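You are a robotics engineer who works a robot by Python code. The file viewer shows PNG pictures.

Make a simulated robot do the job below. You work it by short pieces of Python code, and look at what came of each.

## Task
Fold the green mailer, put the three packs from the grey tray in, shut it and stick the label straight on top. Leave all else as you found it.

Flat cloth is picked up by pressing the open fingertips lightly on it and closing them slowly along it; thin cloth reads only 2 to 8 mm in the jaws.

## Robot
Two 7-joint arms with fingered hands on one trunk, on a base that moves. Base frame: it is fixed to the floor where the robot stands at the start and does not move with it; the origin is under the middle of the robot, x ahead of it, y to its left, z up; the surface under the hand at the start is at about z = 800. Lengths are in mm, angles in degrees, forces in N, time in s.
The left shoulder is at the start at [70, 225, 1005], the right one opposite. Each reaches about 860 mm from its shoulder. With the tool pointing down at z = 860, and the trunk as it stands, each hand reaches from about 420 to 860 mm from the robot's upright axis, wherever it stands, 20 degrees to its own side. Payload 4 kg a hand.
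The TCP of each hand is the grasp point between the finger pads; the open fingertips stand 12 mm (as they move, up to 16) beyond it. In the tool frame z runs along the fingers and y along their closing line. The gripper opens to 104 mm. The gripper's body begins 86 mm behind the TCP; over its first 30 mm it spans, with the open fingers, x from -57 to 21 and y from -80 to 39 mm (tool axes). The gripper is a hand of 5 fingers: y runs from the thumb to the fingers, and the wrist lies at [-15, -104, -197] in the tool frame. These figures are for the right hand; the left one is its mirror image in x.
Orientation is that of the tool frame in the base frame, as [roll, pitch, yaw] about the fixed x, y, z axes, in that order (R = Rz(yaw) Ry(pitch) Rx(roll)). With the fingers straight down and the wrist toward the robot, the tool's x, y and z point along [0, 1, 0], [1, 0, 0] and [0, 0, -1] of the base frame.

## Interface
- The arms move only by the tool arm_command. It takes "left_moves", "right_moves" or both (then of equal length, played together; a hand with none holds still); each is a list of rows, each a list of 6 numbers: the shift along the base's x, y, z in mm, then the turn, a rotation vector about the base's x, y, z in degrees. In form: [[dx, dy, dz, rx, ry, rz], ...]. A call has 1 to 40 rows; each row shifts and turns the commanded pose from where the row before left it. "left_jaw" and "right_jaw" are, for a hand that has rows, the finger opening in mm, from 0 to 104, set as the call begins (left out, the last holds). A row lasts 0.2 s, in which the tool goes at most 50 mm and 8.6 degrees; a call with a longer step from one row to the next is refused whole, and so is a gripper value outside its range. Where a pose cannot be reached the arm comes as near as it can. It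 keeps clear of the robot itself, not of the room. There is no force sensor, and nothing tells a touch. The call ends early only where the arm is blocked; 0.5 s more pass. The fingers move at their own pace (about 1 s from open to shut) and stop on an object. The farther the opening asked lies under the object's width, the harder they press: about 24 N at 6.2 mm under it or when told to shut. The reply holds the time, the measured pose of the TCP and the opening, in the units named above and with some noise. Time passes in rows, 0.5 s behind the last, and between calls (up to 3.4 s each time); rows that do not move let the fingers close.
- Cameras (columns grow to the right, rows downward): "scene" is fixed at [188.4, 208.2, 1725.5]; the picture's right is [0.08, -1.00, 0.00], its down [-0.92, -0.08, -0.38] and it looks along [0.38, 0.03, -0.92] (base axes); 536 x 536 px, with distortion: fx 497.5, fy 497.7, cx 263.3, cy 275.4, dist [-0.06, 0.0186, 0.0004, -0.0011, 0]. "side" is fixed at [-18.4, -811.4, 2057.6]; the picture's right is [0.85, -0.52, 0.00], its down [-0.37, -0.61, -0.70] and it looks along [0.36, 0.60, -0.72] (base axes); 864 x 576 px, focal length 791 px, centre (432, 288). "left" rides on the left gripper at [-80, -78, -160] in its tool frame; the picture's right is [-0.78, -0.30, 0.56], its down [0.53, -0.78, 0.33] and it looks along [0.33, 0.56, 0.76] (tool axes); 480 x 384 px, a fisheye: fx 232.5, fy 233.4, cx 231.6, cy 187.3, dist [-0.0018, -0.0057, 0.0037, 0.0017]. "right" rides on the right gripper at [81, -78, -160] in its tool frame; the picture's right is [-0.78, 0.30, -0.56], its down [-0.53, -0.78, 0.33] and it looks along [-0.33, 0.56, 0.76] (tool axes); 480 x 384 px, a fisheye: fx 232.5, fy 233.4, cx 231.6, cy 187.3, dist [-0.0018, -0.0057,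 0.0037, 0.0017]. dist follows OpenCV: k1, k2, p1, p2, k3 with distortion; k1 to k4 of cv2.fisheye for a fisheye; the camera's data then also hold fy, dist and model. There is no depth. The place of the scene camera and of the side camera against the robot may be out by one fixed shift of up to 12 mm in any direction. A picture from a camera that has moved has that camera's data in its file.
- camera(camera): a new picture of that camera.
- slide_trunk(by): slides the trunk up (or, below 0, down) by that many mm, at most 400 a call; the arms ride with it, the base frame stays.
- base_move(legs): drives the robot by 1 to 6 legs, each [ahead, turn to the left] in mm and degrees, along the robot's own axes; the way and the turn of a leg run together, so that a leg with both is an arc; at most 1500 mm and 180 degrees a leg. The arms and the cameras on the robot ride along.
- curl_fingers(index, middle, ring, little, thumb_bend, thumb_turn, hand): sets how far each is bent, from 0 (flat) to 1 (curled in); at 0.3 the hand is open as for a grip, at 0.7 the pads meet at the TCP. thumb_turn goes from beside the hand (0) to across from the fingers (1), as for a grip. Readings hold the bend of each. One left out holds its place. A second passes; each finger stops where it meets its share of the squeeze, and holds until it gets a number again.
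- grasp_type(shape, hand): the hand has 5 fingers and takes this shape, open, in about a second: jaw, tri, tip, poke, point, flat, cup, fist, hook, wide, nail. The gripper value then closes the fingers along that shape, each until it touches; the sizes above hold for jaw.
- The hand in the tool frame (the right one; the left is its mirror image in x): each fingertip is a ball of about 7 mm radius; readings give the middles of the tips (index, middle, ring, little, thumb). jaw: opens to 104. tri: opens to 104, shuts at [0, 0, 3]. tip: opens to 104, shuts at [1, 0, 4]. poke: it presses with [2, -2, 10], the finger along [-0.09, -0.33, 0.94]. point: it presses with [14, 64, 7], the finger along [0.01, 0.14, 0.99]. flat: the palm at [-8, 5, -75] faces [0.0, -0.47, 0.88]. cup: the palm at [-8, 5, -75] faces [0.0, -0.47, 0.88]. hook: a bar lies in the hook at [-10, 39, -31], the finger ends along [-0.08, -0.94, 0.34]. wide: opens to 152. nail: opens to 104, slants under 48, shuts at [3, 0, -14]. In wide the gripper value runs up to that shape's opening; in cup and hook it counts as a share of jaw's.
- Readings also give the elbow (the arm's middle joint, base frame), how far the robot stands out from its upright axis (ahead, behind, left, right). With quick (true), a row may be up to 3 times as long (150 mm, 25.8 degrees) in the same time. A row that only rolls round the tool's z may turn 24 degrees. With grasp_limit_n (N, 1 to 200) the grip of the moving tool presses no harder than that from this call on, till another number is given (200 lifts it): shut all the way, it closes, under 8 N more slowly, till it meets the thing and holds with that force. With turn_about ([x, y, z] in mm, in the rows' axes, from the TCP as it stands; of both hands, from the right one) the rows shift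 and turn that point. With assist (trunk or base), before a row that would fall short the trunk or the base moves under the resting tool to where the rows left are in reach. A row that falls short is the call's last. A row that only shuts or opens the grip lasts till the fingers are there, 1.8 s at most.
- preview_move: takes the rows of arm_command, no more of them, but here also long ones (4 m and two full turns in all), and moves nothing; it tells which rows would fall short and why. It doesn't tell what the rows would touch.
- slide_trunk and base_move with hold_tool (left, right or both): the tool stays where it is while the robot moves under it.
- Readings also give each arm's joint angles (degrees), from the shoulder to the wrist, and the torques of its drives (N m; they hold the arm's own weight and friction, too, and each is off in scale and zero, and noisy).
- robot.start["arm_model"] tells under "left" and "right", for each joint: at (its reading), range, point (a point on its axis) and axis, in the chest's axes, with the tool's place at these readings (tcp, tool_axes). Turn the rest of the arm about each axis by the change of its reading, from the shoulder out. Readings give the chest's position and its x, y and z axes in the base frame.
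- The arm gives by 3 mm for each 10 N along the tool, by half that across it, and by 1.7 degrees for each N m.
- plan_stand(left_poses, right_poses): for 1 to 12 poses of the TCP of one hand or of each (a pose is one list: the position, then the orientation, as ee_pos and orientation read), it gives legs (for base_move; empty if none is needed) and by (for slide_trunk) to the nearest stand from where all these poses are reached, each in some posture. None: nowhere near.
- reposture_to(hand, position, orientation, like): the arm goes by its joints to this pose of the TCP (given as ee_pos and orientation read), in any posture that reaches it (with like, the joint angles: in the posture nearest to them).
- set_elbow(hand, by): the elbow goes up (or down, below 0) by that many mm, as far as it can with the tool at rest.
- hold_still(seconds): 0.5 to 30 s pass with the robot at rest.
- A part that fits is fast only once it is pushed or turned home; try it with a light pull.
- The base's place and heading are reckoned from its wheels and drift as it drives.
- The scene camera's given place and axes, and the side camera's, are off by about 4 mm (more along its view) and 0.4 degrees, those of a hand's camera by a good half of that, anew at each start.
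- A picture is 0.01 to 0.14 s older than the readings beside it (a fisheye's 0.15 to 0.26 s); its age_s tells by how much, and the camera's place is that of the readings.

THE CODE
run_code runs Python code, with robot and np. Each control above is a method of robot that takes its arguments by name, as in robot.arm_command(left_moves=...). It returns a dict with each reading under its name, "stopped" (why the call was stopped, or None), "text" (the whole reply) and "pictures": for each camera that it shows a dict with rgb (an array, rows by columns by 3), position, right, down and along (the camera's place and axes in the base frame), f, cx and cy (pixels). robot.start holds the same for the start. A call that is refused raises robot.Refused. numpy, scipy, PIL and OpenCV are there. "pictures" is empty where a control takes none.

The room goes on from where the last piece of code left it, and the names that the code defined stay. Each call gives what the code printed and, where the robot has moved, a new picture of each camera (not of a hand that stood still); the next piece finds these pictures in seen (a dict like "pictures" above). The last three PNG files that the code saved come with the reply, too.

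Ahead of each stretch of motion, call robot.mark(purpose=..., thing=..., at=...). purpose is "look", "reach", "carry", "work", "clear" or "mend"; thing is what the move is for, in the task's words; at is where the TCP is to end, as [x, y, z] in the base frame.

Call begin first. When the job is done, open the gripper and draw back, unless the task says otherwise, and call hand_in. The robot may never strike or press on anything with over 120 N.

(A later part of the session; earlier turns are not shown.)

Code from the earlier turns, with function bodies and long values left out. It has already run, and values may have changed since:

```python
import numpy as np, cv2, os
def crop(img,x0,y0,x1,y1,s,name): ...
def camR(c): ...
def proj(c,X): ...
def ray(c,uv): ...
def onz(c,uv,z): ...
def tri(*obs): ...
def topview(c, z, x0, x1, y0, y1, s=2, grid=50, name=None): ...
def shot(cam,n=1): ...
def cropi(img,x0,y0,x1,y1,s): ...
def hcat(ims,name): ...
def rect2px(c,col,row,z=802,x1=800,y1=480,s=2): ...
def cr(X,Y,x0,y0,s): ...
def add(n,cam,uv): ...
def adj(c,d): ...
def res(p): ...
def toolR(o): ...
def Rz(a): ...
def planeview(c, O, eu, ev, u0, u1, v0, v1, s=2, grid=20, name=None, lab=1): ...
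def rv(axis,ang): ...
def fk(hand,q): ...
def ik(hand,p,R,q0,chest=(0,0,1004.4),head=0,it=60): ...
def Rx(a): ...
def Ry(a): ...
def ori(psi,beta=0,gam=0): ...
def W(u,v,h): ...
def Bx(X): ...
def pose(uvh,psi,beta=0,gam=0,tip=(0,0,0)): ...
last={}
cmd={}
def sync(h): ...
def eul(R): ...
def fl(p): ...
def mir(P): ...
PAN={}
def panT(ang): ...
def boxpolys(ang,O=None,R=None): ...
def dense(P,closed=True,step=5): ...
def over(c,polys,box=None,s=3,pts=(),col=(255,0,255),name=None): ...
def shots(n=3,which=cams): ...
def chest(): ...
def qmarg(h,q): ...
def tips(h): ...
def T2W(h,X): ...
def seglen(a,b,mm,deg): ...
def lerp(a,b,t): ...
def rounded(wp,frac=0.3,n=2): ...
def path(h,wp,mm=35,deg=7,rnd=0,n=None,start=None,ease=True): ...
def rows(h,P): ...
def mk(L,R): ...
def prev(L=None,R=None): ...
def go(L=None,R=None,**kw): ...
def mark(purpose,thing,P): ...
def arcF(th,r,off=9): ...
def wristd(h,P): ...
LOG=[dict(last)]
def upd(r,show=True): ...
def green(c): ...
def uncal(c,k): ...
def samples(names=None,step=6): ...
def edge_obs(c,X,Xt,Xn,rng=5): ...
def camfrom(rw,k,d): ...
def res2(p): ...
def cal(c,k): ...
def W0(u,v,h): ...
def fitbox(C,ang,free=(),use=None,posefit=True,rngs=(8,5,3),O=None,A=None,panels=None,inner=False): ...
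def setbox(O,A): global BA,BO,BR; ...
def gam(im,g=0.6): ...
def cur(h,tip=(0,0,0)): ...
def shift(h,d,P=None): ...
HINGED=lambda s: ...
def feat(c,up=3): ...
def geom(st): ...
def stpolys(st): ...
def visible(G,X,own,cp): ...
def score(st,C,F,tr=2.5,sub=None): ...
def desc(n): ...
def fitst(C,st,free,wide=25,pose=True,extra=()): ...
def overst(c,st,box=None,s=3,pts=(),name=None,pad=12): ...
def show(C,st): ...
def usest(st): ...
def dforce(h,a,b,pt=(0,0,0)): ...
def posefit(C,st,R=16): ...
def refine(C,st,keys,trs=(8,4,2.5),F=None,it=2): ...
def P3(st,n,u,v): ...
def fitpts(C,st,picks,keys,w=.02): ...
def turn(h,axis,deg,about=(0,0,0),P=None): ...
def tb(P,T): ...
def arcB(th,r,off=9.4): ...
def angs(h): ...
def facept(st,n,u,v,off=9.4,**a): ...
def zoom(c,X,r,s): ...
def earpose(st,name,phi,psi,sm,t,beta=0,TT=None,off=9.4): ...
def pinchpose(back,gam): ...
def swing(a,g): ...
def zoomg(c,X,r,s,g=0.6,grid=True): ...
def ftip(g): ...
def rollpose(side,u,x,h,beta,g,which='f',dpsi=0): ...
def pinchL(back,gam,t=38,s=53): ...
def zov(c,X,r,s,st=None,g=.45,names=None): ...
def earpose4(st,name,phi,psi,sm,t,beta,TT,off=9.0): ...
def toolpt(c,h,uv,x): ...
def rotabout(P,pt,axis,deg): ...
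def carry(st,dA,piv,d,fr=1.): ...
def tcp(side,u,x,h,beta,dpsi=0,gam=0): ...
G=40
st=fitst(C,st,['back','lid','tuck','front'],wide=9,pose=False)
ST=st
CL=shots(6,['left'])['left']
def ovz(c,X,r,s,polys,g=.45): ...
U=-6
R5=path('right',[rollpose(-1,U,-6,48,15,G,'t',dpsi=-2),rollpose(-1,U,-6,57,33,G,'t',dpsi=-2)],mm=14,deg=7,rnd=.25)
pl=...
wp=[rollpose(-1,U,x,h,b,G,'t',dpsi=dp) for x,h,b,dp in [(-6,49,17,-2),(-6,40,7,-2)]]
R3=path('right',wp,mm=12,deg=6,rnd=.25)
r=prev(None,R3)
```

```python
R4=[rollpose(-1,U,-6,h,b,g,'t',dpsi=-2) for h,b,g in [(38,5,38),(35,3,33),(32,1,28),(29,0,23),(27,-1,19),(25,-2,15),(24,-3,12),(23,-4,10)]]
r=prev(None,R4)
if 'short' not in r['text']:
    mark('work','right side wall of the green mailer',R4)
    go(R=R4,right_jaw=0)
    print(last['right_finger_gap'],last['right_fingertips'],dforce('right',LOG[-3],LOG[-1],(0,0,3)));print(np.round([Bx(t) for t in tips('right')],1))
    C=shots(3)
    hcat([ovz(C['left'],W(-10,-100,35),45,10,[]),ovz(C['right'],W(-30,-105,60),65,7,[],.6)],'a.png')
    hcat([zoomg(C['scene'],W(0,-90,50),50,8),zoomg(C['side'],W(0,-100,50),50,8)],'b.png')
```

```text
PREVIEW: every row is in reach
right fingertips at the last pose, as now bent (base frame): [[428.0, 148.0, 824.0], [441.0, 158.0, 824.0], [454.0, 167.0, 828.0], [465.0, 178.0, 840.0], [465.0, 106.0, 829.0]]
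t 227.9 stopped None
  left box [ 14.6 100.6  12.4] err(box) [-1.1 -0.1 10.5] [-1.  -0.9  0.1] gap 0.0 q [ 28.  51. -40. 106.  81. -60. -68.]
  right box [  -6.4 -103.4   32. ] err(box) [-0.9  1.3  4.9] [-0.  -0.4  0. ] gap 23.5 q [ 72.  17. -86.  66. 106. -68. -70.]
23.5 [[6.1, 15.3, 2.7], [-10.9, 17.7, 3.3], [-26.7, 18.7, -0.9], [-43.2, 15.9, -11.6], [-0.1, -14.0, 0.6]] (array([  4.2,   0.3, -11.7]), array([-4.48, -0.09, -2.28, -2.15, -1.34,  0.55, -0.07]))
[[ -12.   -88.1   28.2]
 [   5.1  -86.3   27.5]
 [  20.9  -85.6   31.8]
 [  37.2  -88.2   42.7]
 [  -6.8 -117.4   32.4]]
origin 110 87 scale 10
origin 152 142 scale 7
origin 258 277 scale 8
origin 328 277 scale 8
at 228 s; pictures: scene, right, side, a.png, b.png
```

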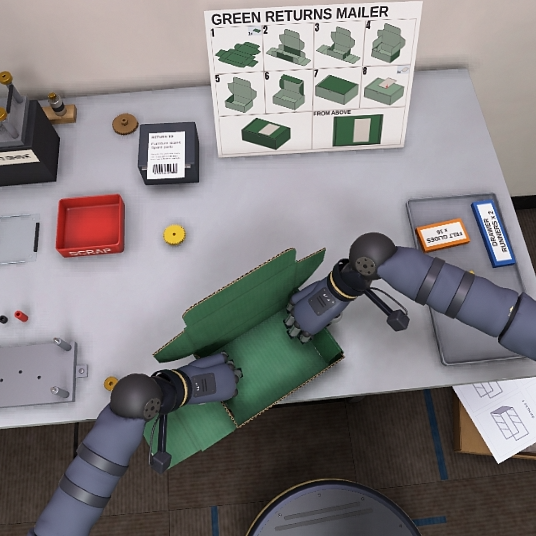

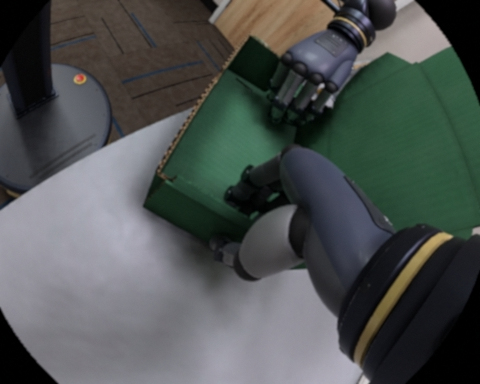

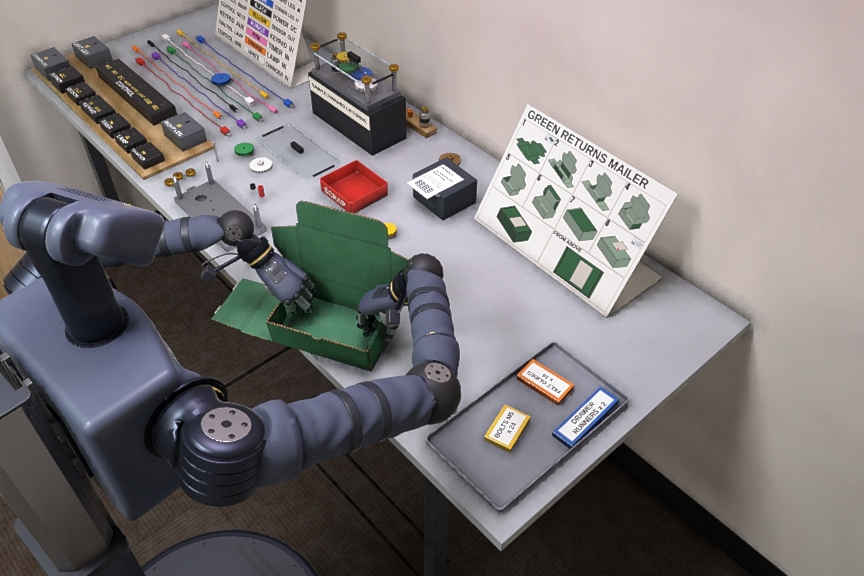

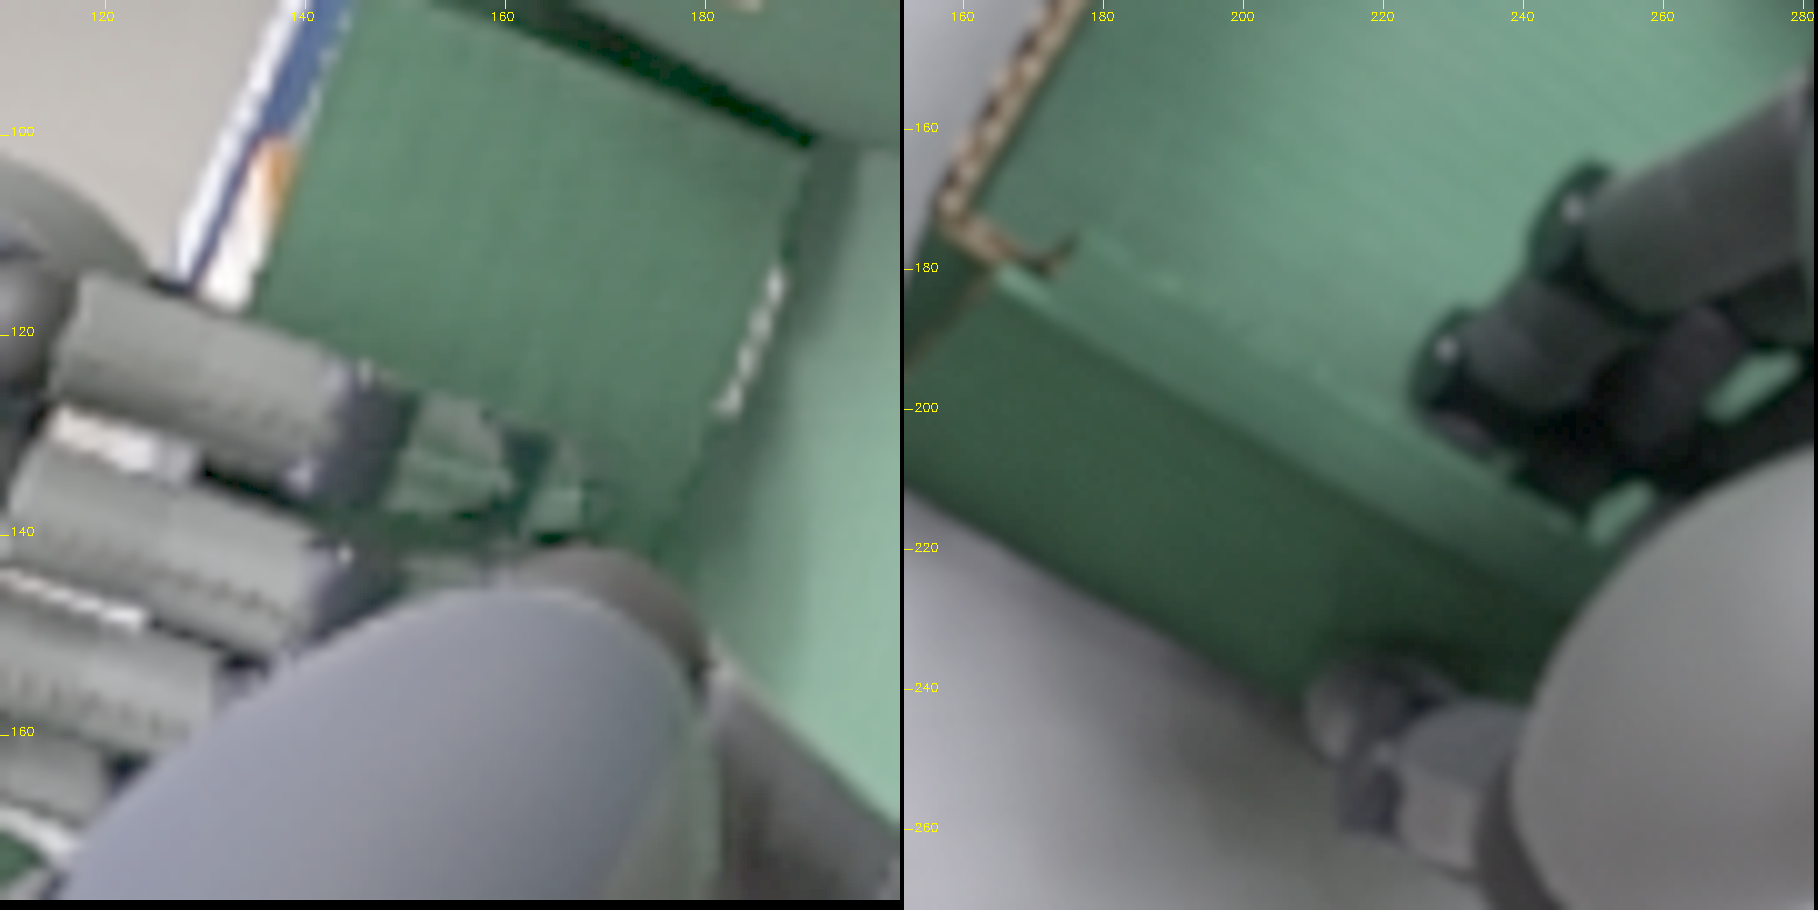

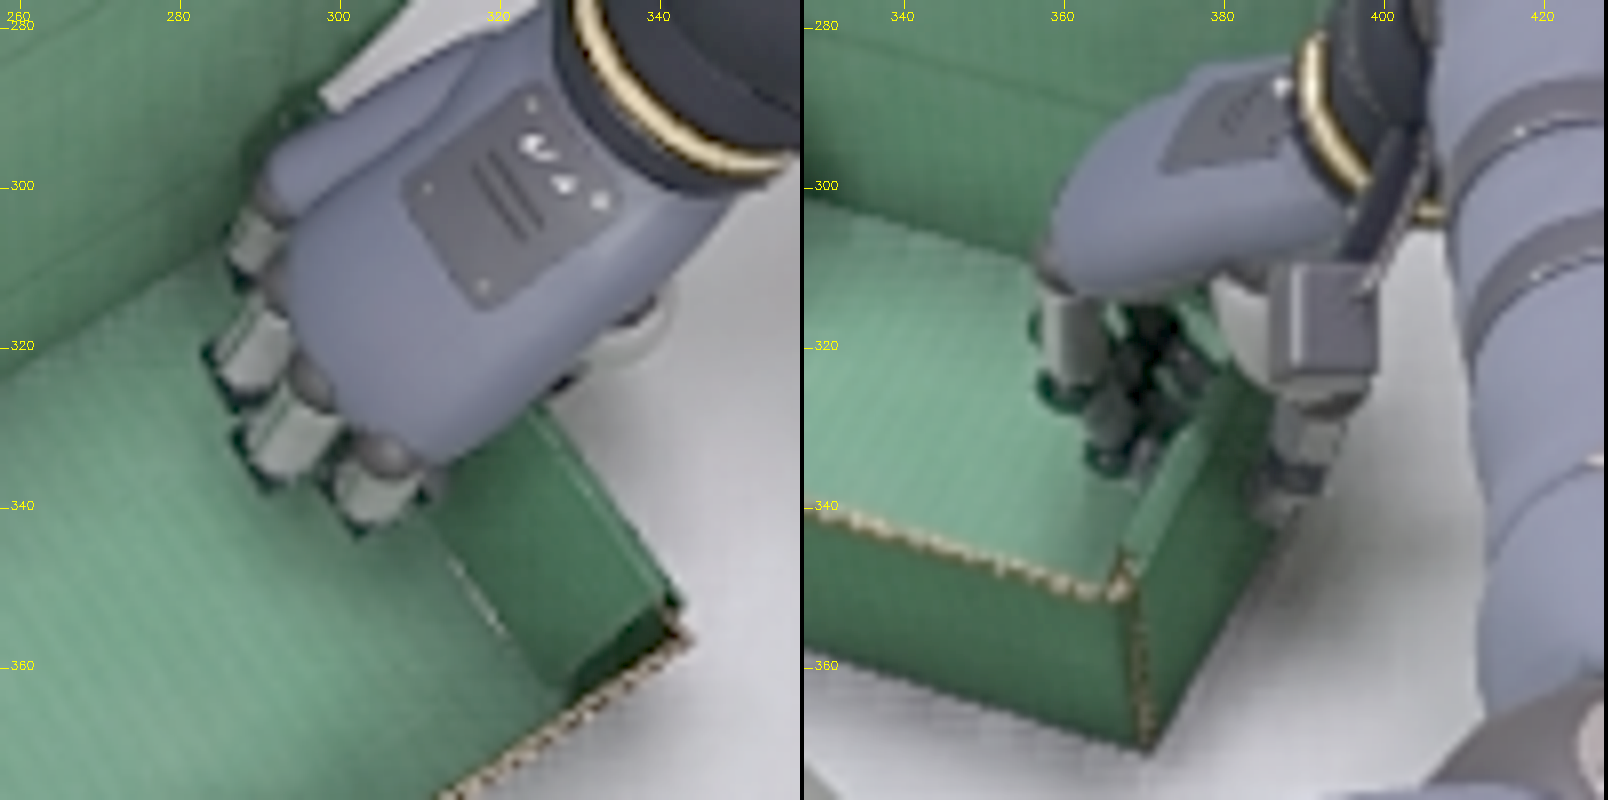

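```python
P=turn('right',(1,0,0),12,about=(0,-11,2));P=shift('right',(0,0,4),P)
print(angs(P) if 'angs' in globals() else '')
R6=path('right',[P],n=3,ease=False);R6=R6+[R6[-1]]*2
r=prev(None,R6)
if 'short' not in r['text']:
    mark('work','right side wall of the green mailer',R6)
    go(R=R6)
    print(last['right_finger_gap'],last['right_fingertips'],dforce('right',LOG[-4],LOG[-1],(0,0,3)));print(np.round([Bx(t) for t in tips('right')],1))
    C=shots(3)
    hcat([ovz(C['left'],W(-10,-100,35),45,10,[]),ovz(C['right'],W(-30,-105,60),65,7,[],.6)],'a.png')
```

```text
Traceback (most recent call last):
  File "code117", line 3, in <module>
    print(angs(P) if 'angs' in globals() else '')
          ~~~~^^^
  File "code39", line 3, in angs
    R=BR.T@cmd[h][1];M=R@R0.T;a=Rot.from_matrix(M).as_euler('ZYX',degrees=True);return np.round([a[0],-a[1],a[2]],1)
           ~~~^^^
TypeError: unhashable type: 'numpy.ndarray'
at 228 s; pictures: none, as the robot has not moved
```

```python
P=turn('right',(1,0,0),12,about=(0,-11,2));P=shift('right',(0,0,4),P)
print(tb(cmd['right'],last['right_fingertips']),tb(P,last['right_fingertips']))
R6=path('right',[P],n=3,ease=False);R6=R6+[R6[-1]]*2
r=prev(None,R6)
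if 'short' not in r['text']:
    mark('work','right side wall of the green mailer',R6)
    go(R=R6)
    print(last['right_finger_gap'],last['right_fingertips'],dforce('right',LOG[-4],LOG[-1],(0,0,3)));print(np.round([Bx(t) for t in tips('right')],1))
    C=shots(3)
    hcat([ovz(C['left'],W(-10,-100,35),45,10,[]),ovz(C['right'],W(-30,-105,60),65,7,[],.6)],'a.png')
```

```text
[[ -11.  -89.   23.]
 [   6.  -88.   23.]
 [  22.  -87.   27.]
 [  38.  -90.   38.]
 [  -6. -119.   27.]] [[ -11.  -89.   33.]
 [   6.  -88.   33.]
 [  22.  -88.   37.]
 [  38.  -93.   47.]
 [  -6. -119.   31.]]
PREVIEW: every row is in reach
right fingertips at the last pose, as now bent (base frame): [[435.0, 139.0, 836.0], [446.0, 149.0, 836.0], [459.0, 160.0, 840.0], [475.0, 165.0, 850.0], [457.0, 118.0, 834.0]]
t 229.8 stopped None
  left box [ 15.  100.   12.3] err(box) [-0.6 -0.7 10.4] [-1.  -0.7  0. ] gap 0.0 q [ 28.  51. -40. 105.  81. -60. -68.]
  right box [  -5.7 -105.1   33.4] err(box) [-0.2  0.1 -0. ] [-0.5 -0.2  0.3] gap 16.8 q [ 68.  18. -81.  61. 115. -70. -80.]
16.8 [[5.9, 14.4, 4.7], [-12.2, 14.8, 3.4], [-26.8, 16.4, -0.5], [-42.1, 14.7, -12.0], [0.1, -11.4, 1.5]] (array([3.6, 2.2, 0.3]), array([ 0.82, -2.07,  1.58, -0.43,  0.28,  0.79,  0.12]))
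[[ -11.2  -90.    30.6]
 [   6.9  -90.3   31.9]
 [  21.5  -89.6   35.9]
 [  36.8  -93.3   47.1]
 [  -6.2 -116.2   30.4]]
origin 112 87 scale 10
origin 153 134 scale 7
at 230 s; pictures: scene, right, side, a.png
```

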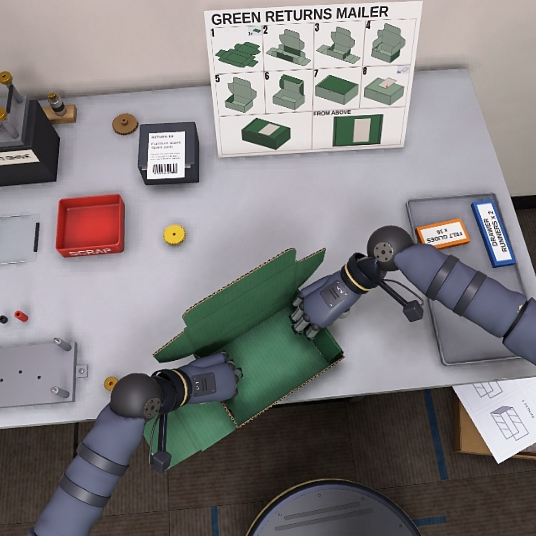

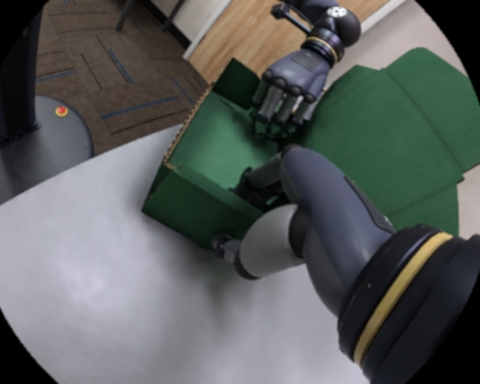

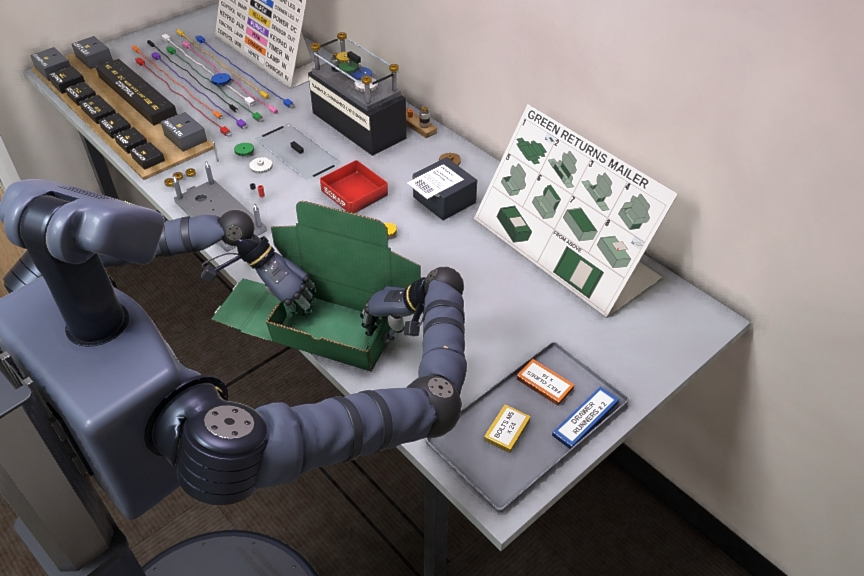

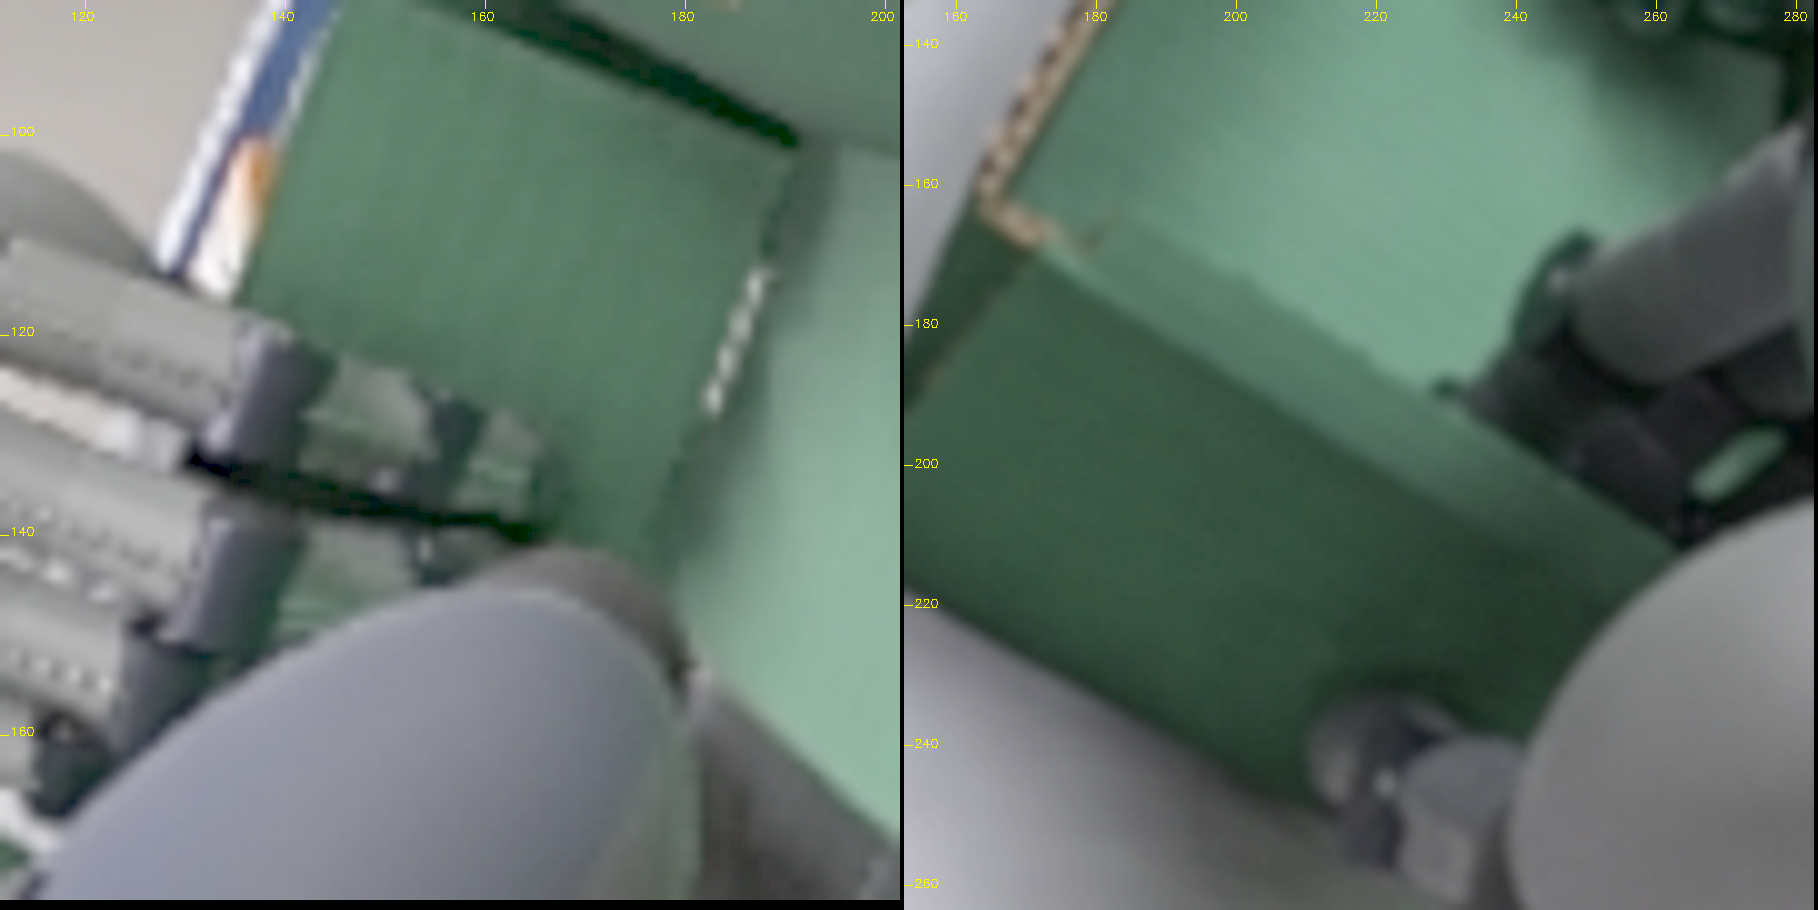

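```python
C=shots(6)
pl=[]
for u0,u1 in [(-52,-23),(23,52)]:
    pl.append(([W(u0,-104.5,1.2),W(u1,-104.5,1.2),W(u1,-107.5,1.2),W(u0,-107.5,1.2)],(255,0,255)))
pl.append(([W(-71,-111.5,0),W(71,-111.5,0)],(255,255,0)))
pl.append(([W(-71,-111.5,0),W(-71,111.5,0)],(255,255,0)))
pl.append(([W(-68,-111.5,72.7),W(68,-111.5,72.7),W(68,-104.5,72.7),W(-68,-104.5,72.7)],(0,255,255)))
hcat([ovz(C['left'],W(-30,-100,35),36,12,pl),ovz(C['right'],W(-40,-111,45),55,8,pl,.6)],'a.png')
hcat([ovz(C['scene'],W(-30,-100,40),36,12,pl),ovz(C['side'],W(-30,-100,40),36,12,pl)],'b.png')
```

```text
origin 125 82 scale 12
origin 139 152 scale 8
origin 286 303 scale 12
origin 336 305 scale 12
at 230 s; pictures: a.png, b.png
```

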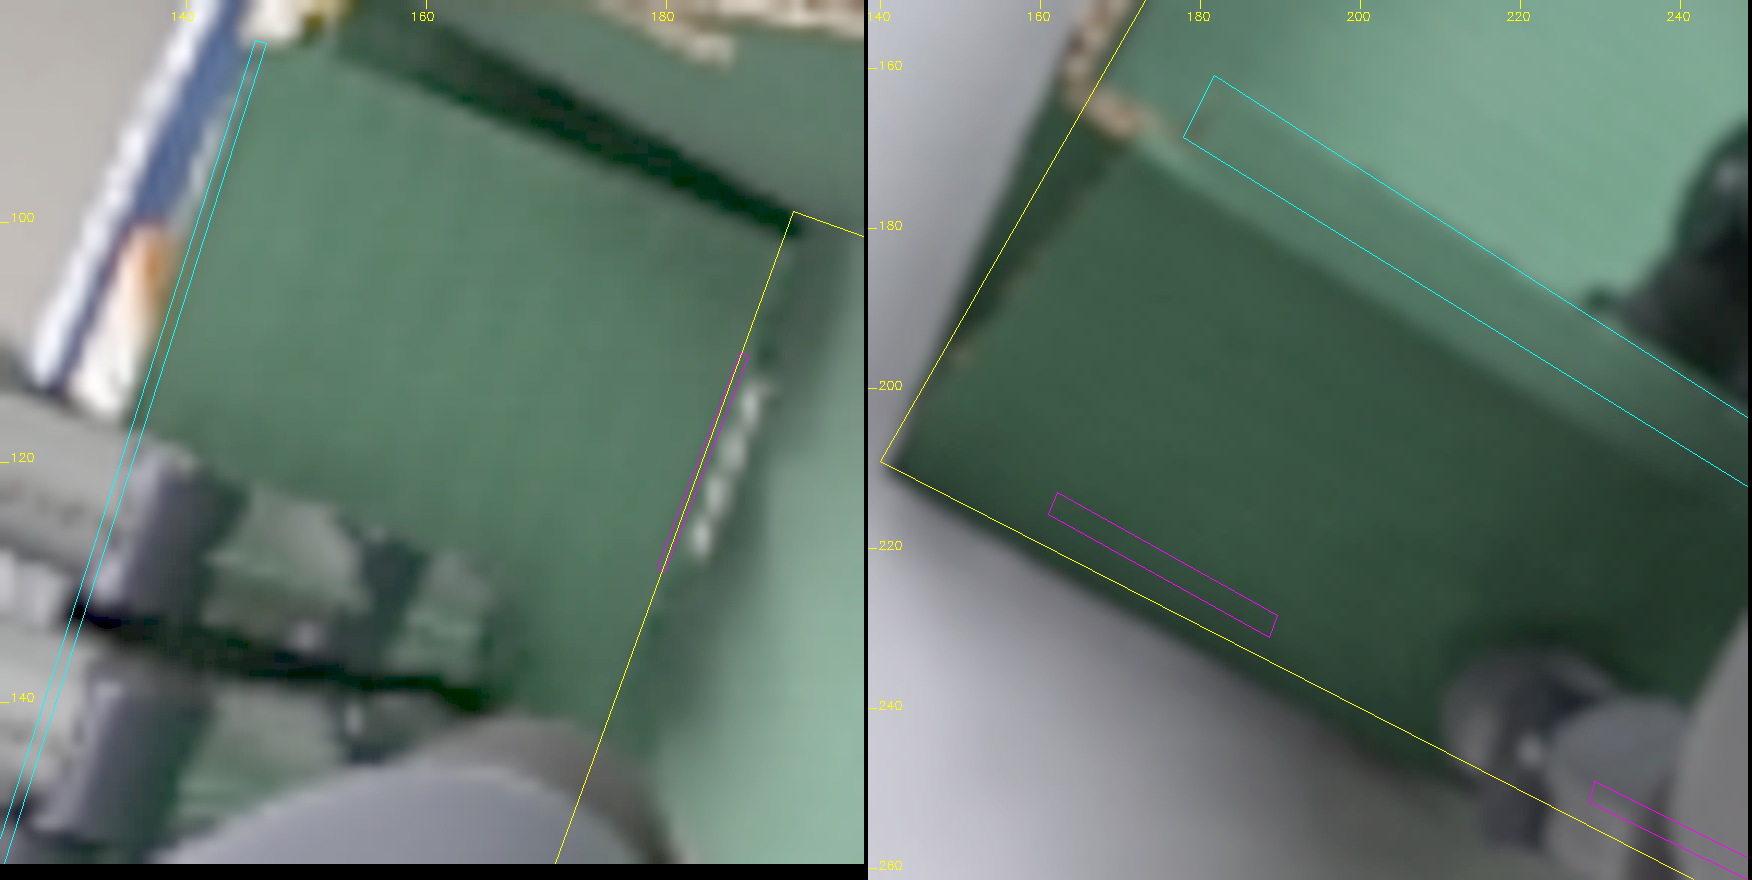

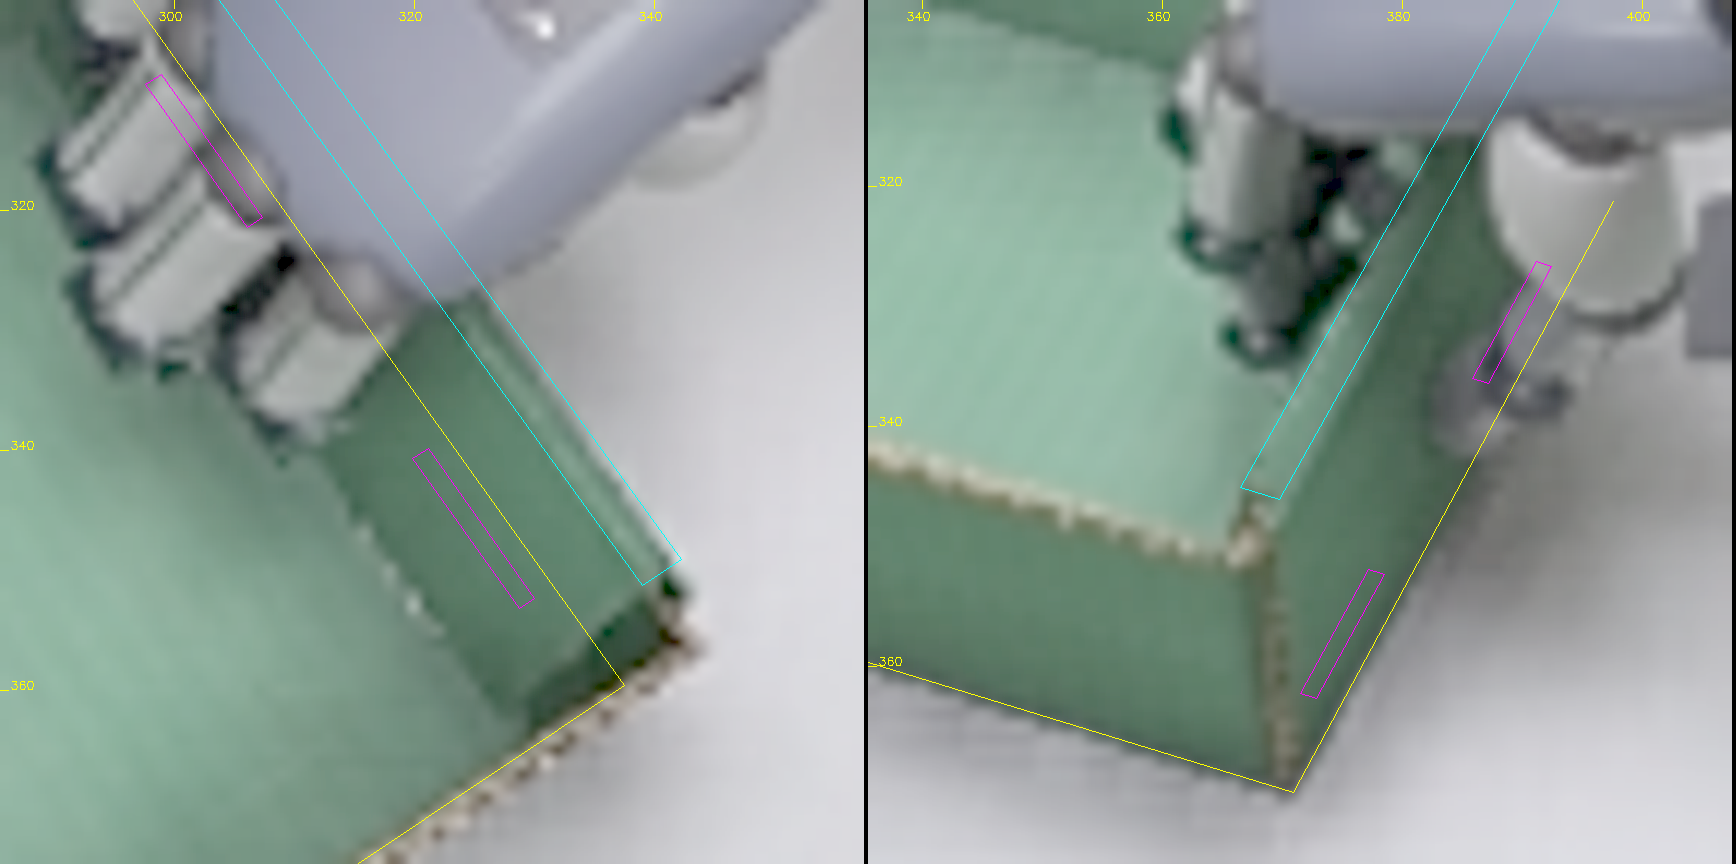

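```python
P=turn('right',(1,0,0),3,about=(0,-11,2));P=shift('right',(0,-9,0),P)
R6=path('right',[P],n=3,ease=False);R6=R6+[R6[-1]]*2
r=prev(None,R6)
def look4():
    global C
    C=shots(4)
    pl=[]
    for u0,u1 in [(-52,-23),(23,52)]:
        pl.append(([W(u0,-104.5,1.2),W(u1,-104.5,1.2),W(u1,-107.5,1.2),W(u0,-107.5,1.2)],(255,0,255)))
    pl.append(([W(-71,-111.5,0),W(71,-111.5,0)],(255,255,0)))
    pl.append(([W(-71,-111.5,0),W(-71,111.5,0)],(255,255,0)))
    hcat([ovz(C['left'],W(-30,-100,35),36,12,pl),ovz(C['right'],W(-40,-111,45),55,8,pl,.6)],'a.png')
    hcat([ovz(C['scene'],W(-30,-100,40),36,12,pl),ovz(C['side'],W(-30,-100,40),36,12,pl)],'b.png')
if 'short' not in r['text']:
    mark('work','right side wall of the green mailer',R6)
    go(R=R6)
    print(last['right_finger_gap'],last['right_fingertips'],last['right_bend'],dforce('right',LOG[-5],LOG[-1],(0,0,3)));print(np.round([Bx(t) for t in tips('right')],1))
    look4()
```

```text
PREVIEW: every row is in reach
right fingertips at the last pose, as now bent (base frame): [[441.0, 130.0, 836.0], [455.0, 142.0, 837.0], [467.0, 151.0, 840.0], [481.0, 156.0, 851.0], [461.0, 113.0, 834.0]]
t 230.9 stopped None
  left box [14.8 98.6 11.4] err(box) [-0.8 -2.   9.5] [-1.1 -0.7 -0.3] gap 0.0 q [ 28.  51. -40. 105.  81. -60. -68.]
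  right box [  -5.4 -108.6   33.6] err(box) [ 0.2  5.7 -0.4] [-0.3  0.2  0.9] gap 13.9 q [ 67.  18. -78.  58. 117. -72. -84.]
13.9 [[6.0, 13.6, 4.5], [-11.1, 13.9, 2.7], [-28.2, 15.0, -1.4], [-43.3, 14.6, -12.0], [-0.7, -10.0, 0.9]] [0.65, 0.65, 0.65, 0.65, 0.65, 1.0] (array([ 1.7, -7.3,  2.9]), array([ 2.61,  3.66,  1.45, -2.95, -0.73,  0.13,  0.18]))
[[ -11.1  -94.3   31.8]
 [   6.   -94.7   33.4]
 [  23.1  -94.7   37.4]
 [  38.3  -97.3   47.6]
 [  -4.9 -118.3   30.8]]
origin 125 83 scale 12
origin 140 148 scale 8
origin 286 303 scale 12
origin 336 305 scale 12
at 231 s; pictures: scene, right, side, a.png, b.png
```

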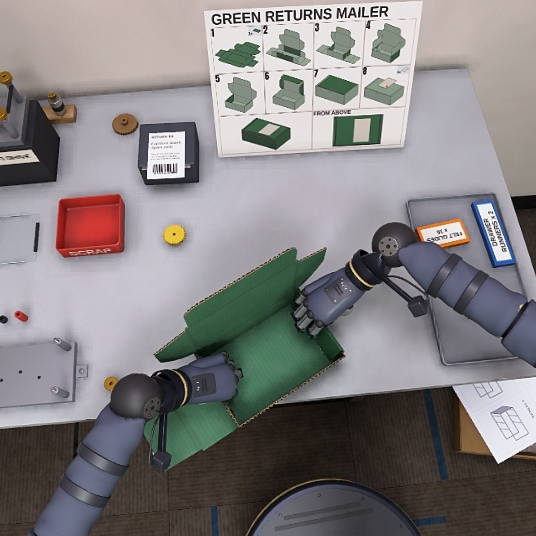

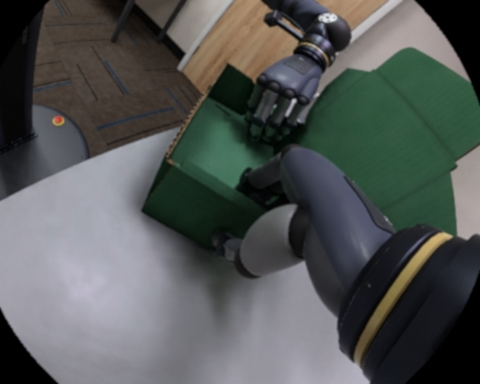

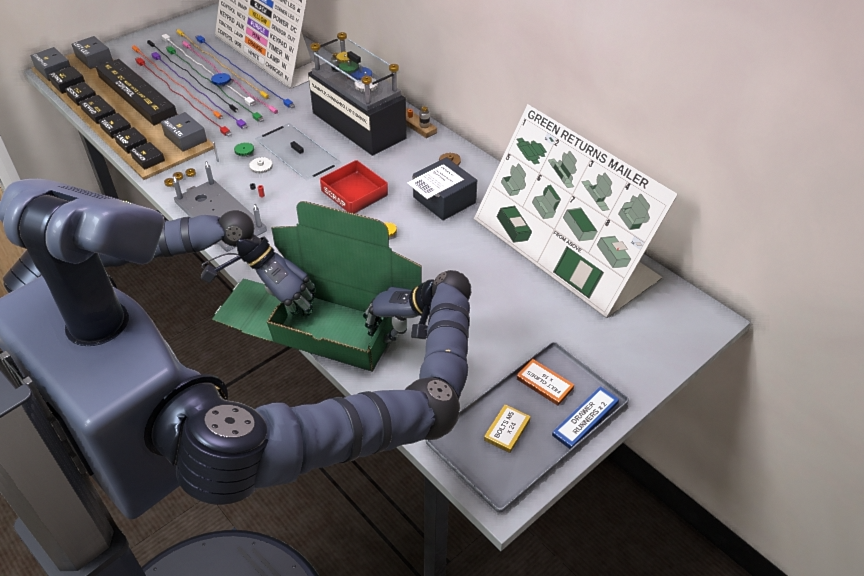

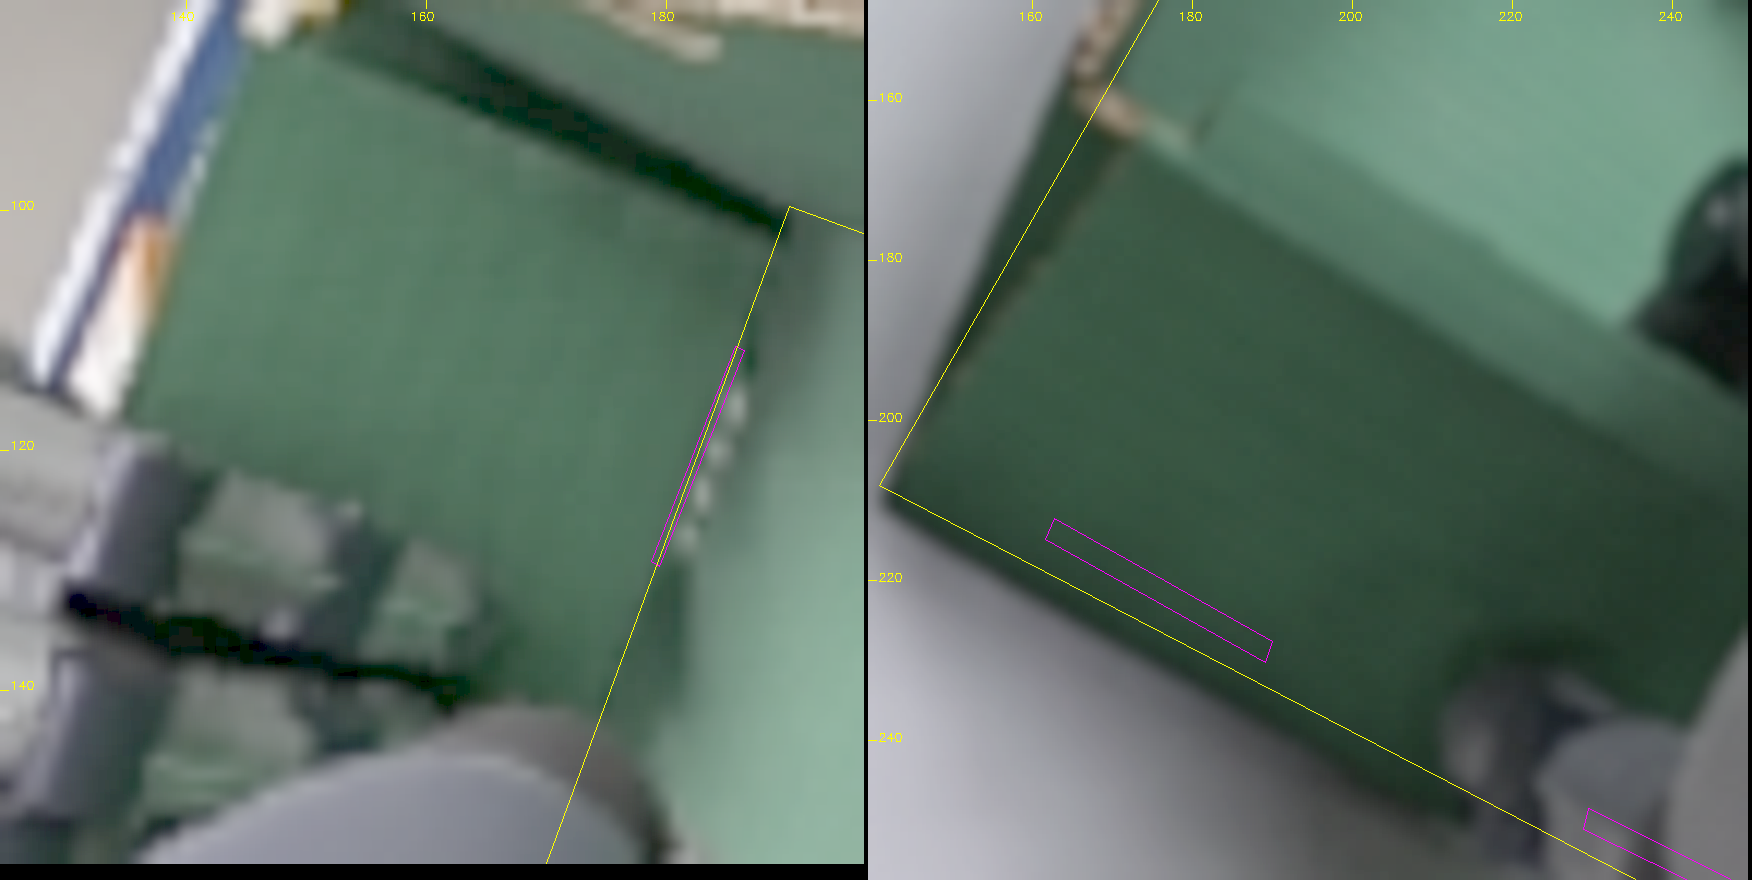

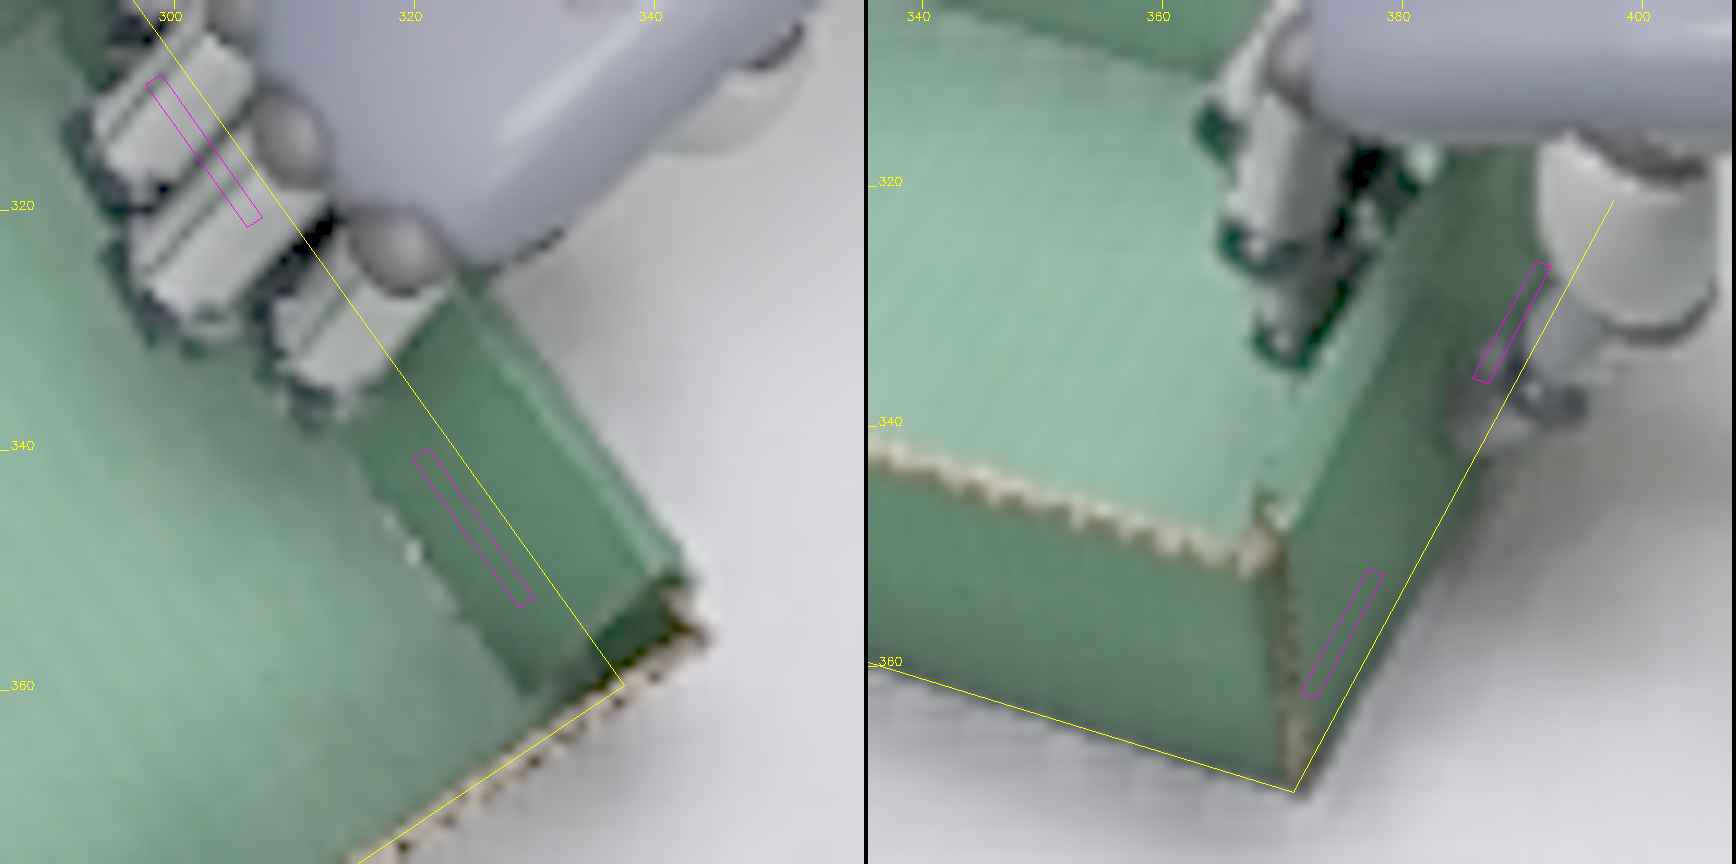

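```python
P1=shift('right',(0,-1,-28));P2=shift('right',(0,-2,-18))
R7=path('right',[P1],n=4,ease=False)+path('right',[P2],n=2,ease=False,start=P1);R7=R7+[R7[-1]]*2
r=prev(None,R7)
if 'short' not in r['text']:
    mark('work','right side wall of the green mailer',R7)
    go(R=R7)
    print(last['right_finger_gap'],last['right_fingertips'],last['right_bend'],dforce('right',LOG[-6],LOG[-1],(0,0,3)));print(np.round([Bx(t) for t in tips('right')],1))
    look4()
```

```text
PREVIEW: every row is in reach
right fingertips at the last pose, as now bent (base frame): [[443.0, 128.0, 818.0], [456.0, 139.0, 819.0], [470.0, 149.0, 823.0], [483.0, 156.0, 833.0], [461.0, 113.0, 816.0]]
t 232.7 stopped None
  left box [ 13.7 100.6  11.2] err(box) [-1.9 -0.   9.3] [-1.  -0.7 -0.1] gap 0.0 q [ 28.  51. -40. 105.  81. -60. -68.]
  right box [  -4.8 -111.6   24.3] err(box) [0.8 4.7 8.3] [-0.1 -0.4  0.8] gap 12.7 q [ 66.  18. -78.  56. 117. -72. -86.]
12.7 [[6.5, 11.1, 2.4], [-9.0, 12.6, 1.8], [-26.7, 13.3, -0.8], [-43.5, 15.1, -10.3], [-0.1, -5.5, -0.4]] [0.68, 0.67, 0.65, 0.65, 0.66, 1.0] (array([  0.5,  -1.9, -11.6]), array([-5.76,  2.71, -3.39, -2.47, -1.76,  0.2 ,  0.21]))
[[ -11.1 -100.2   24. ]
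 [   4.5  -99.1   24.9]
 [  22.2  -99.3   27.5]
 [  39.   -99.6   37.2]
 [  -4.8 -117.1   23.6]]
origin 125 83 scale 12
origin 149 136 scale 8
origin 286 303 scale 12
origin 336 305 scale 12
at 233 s; pictures: scene, right, side, a.png, b.png
```

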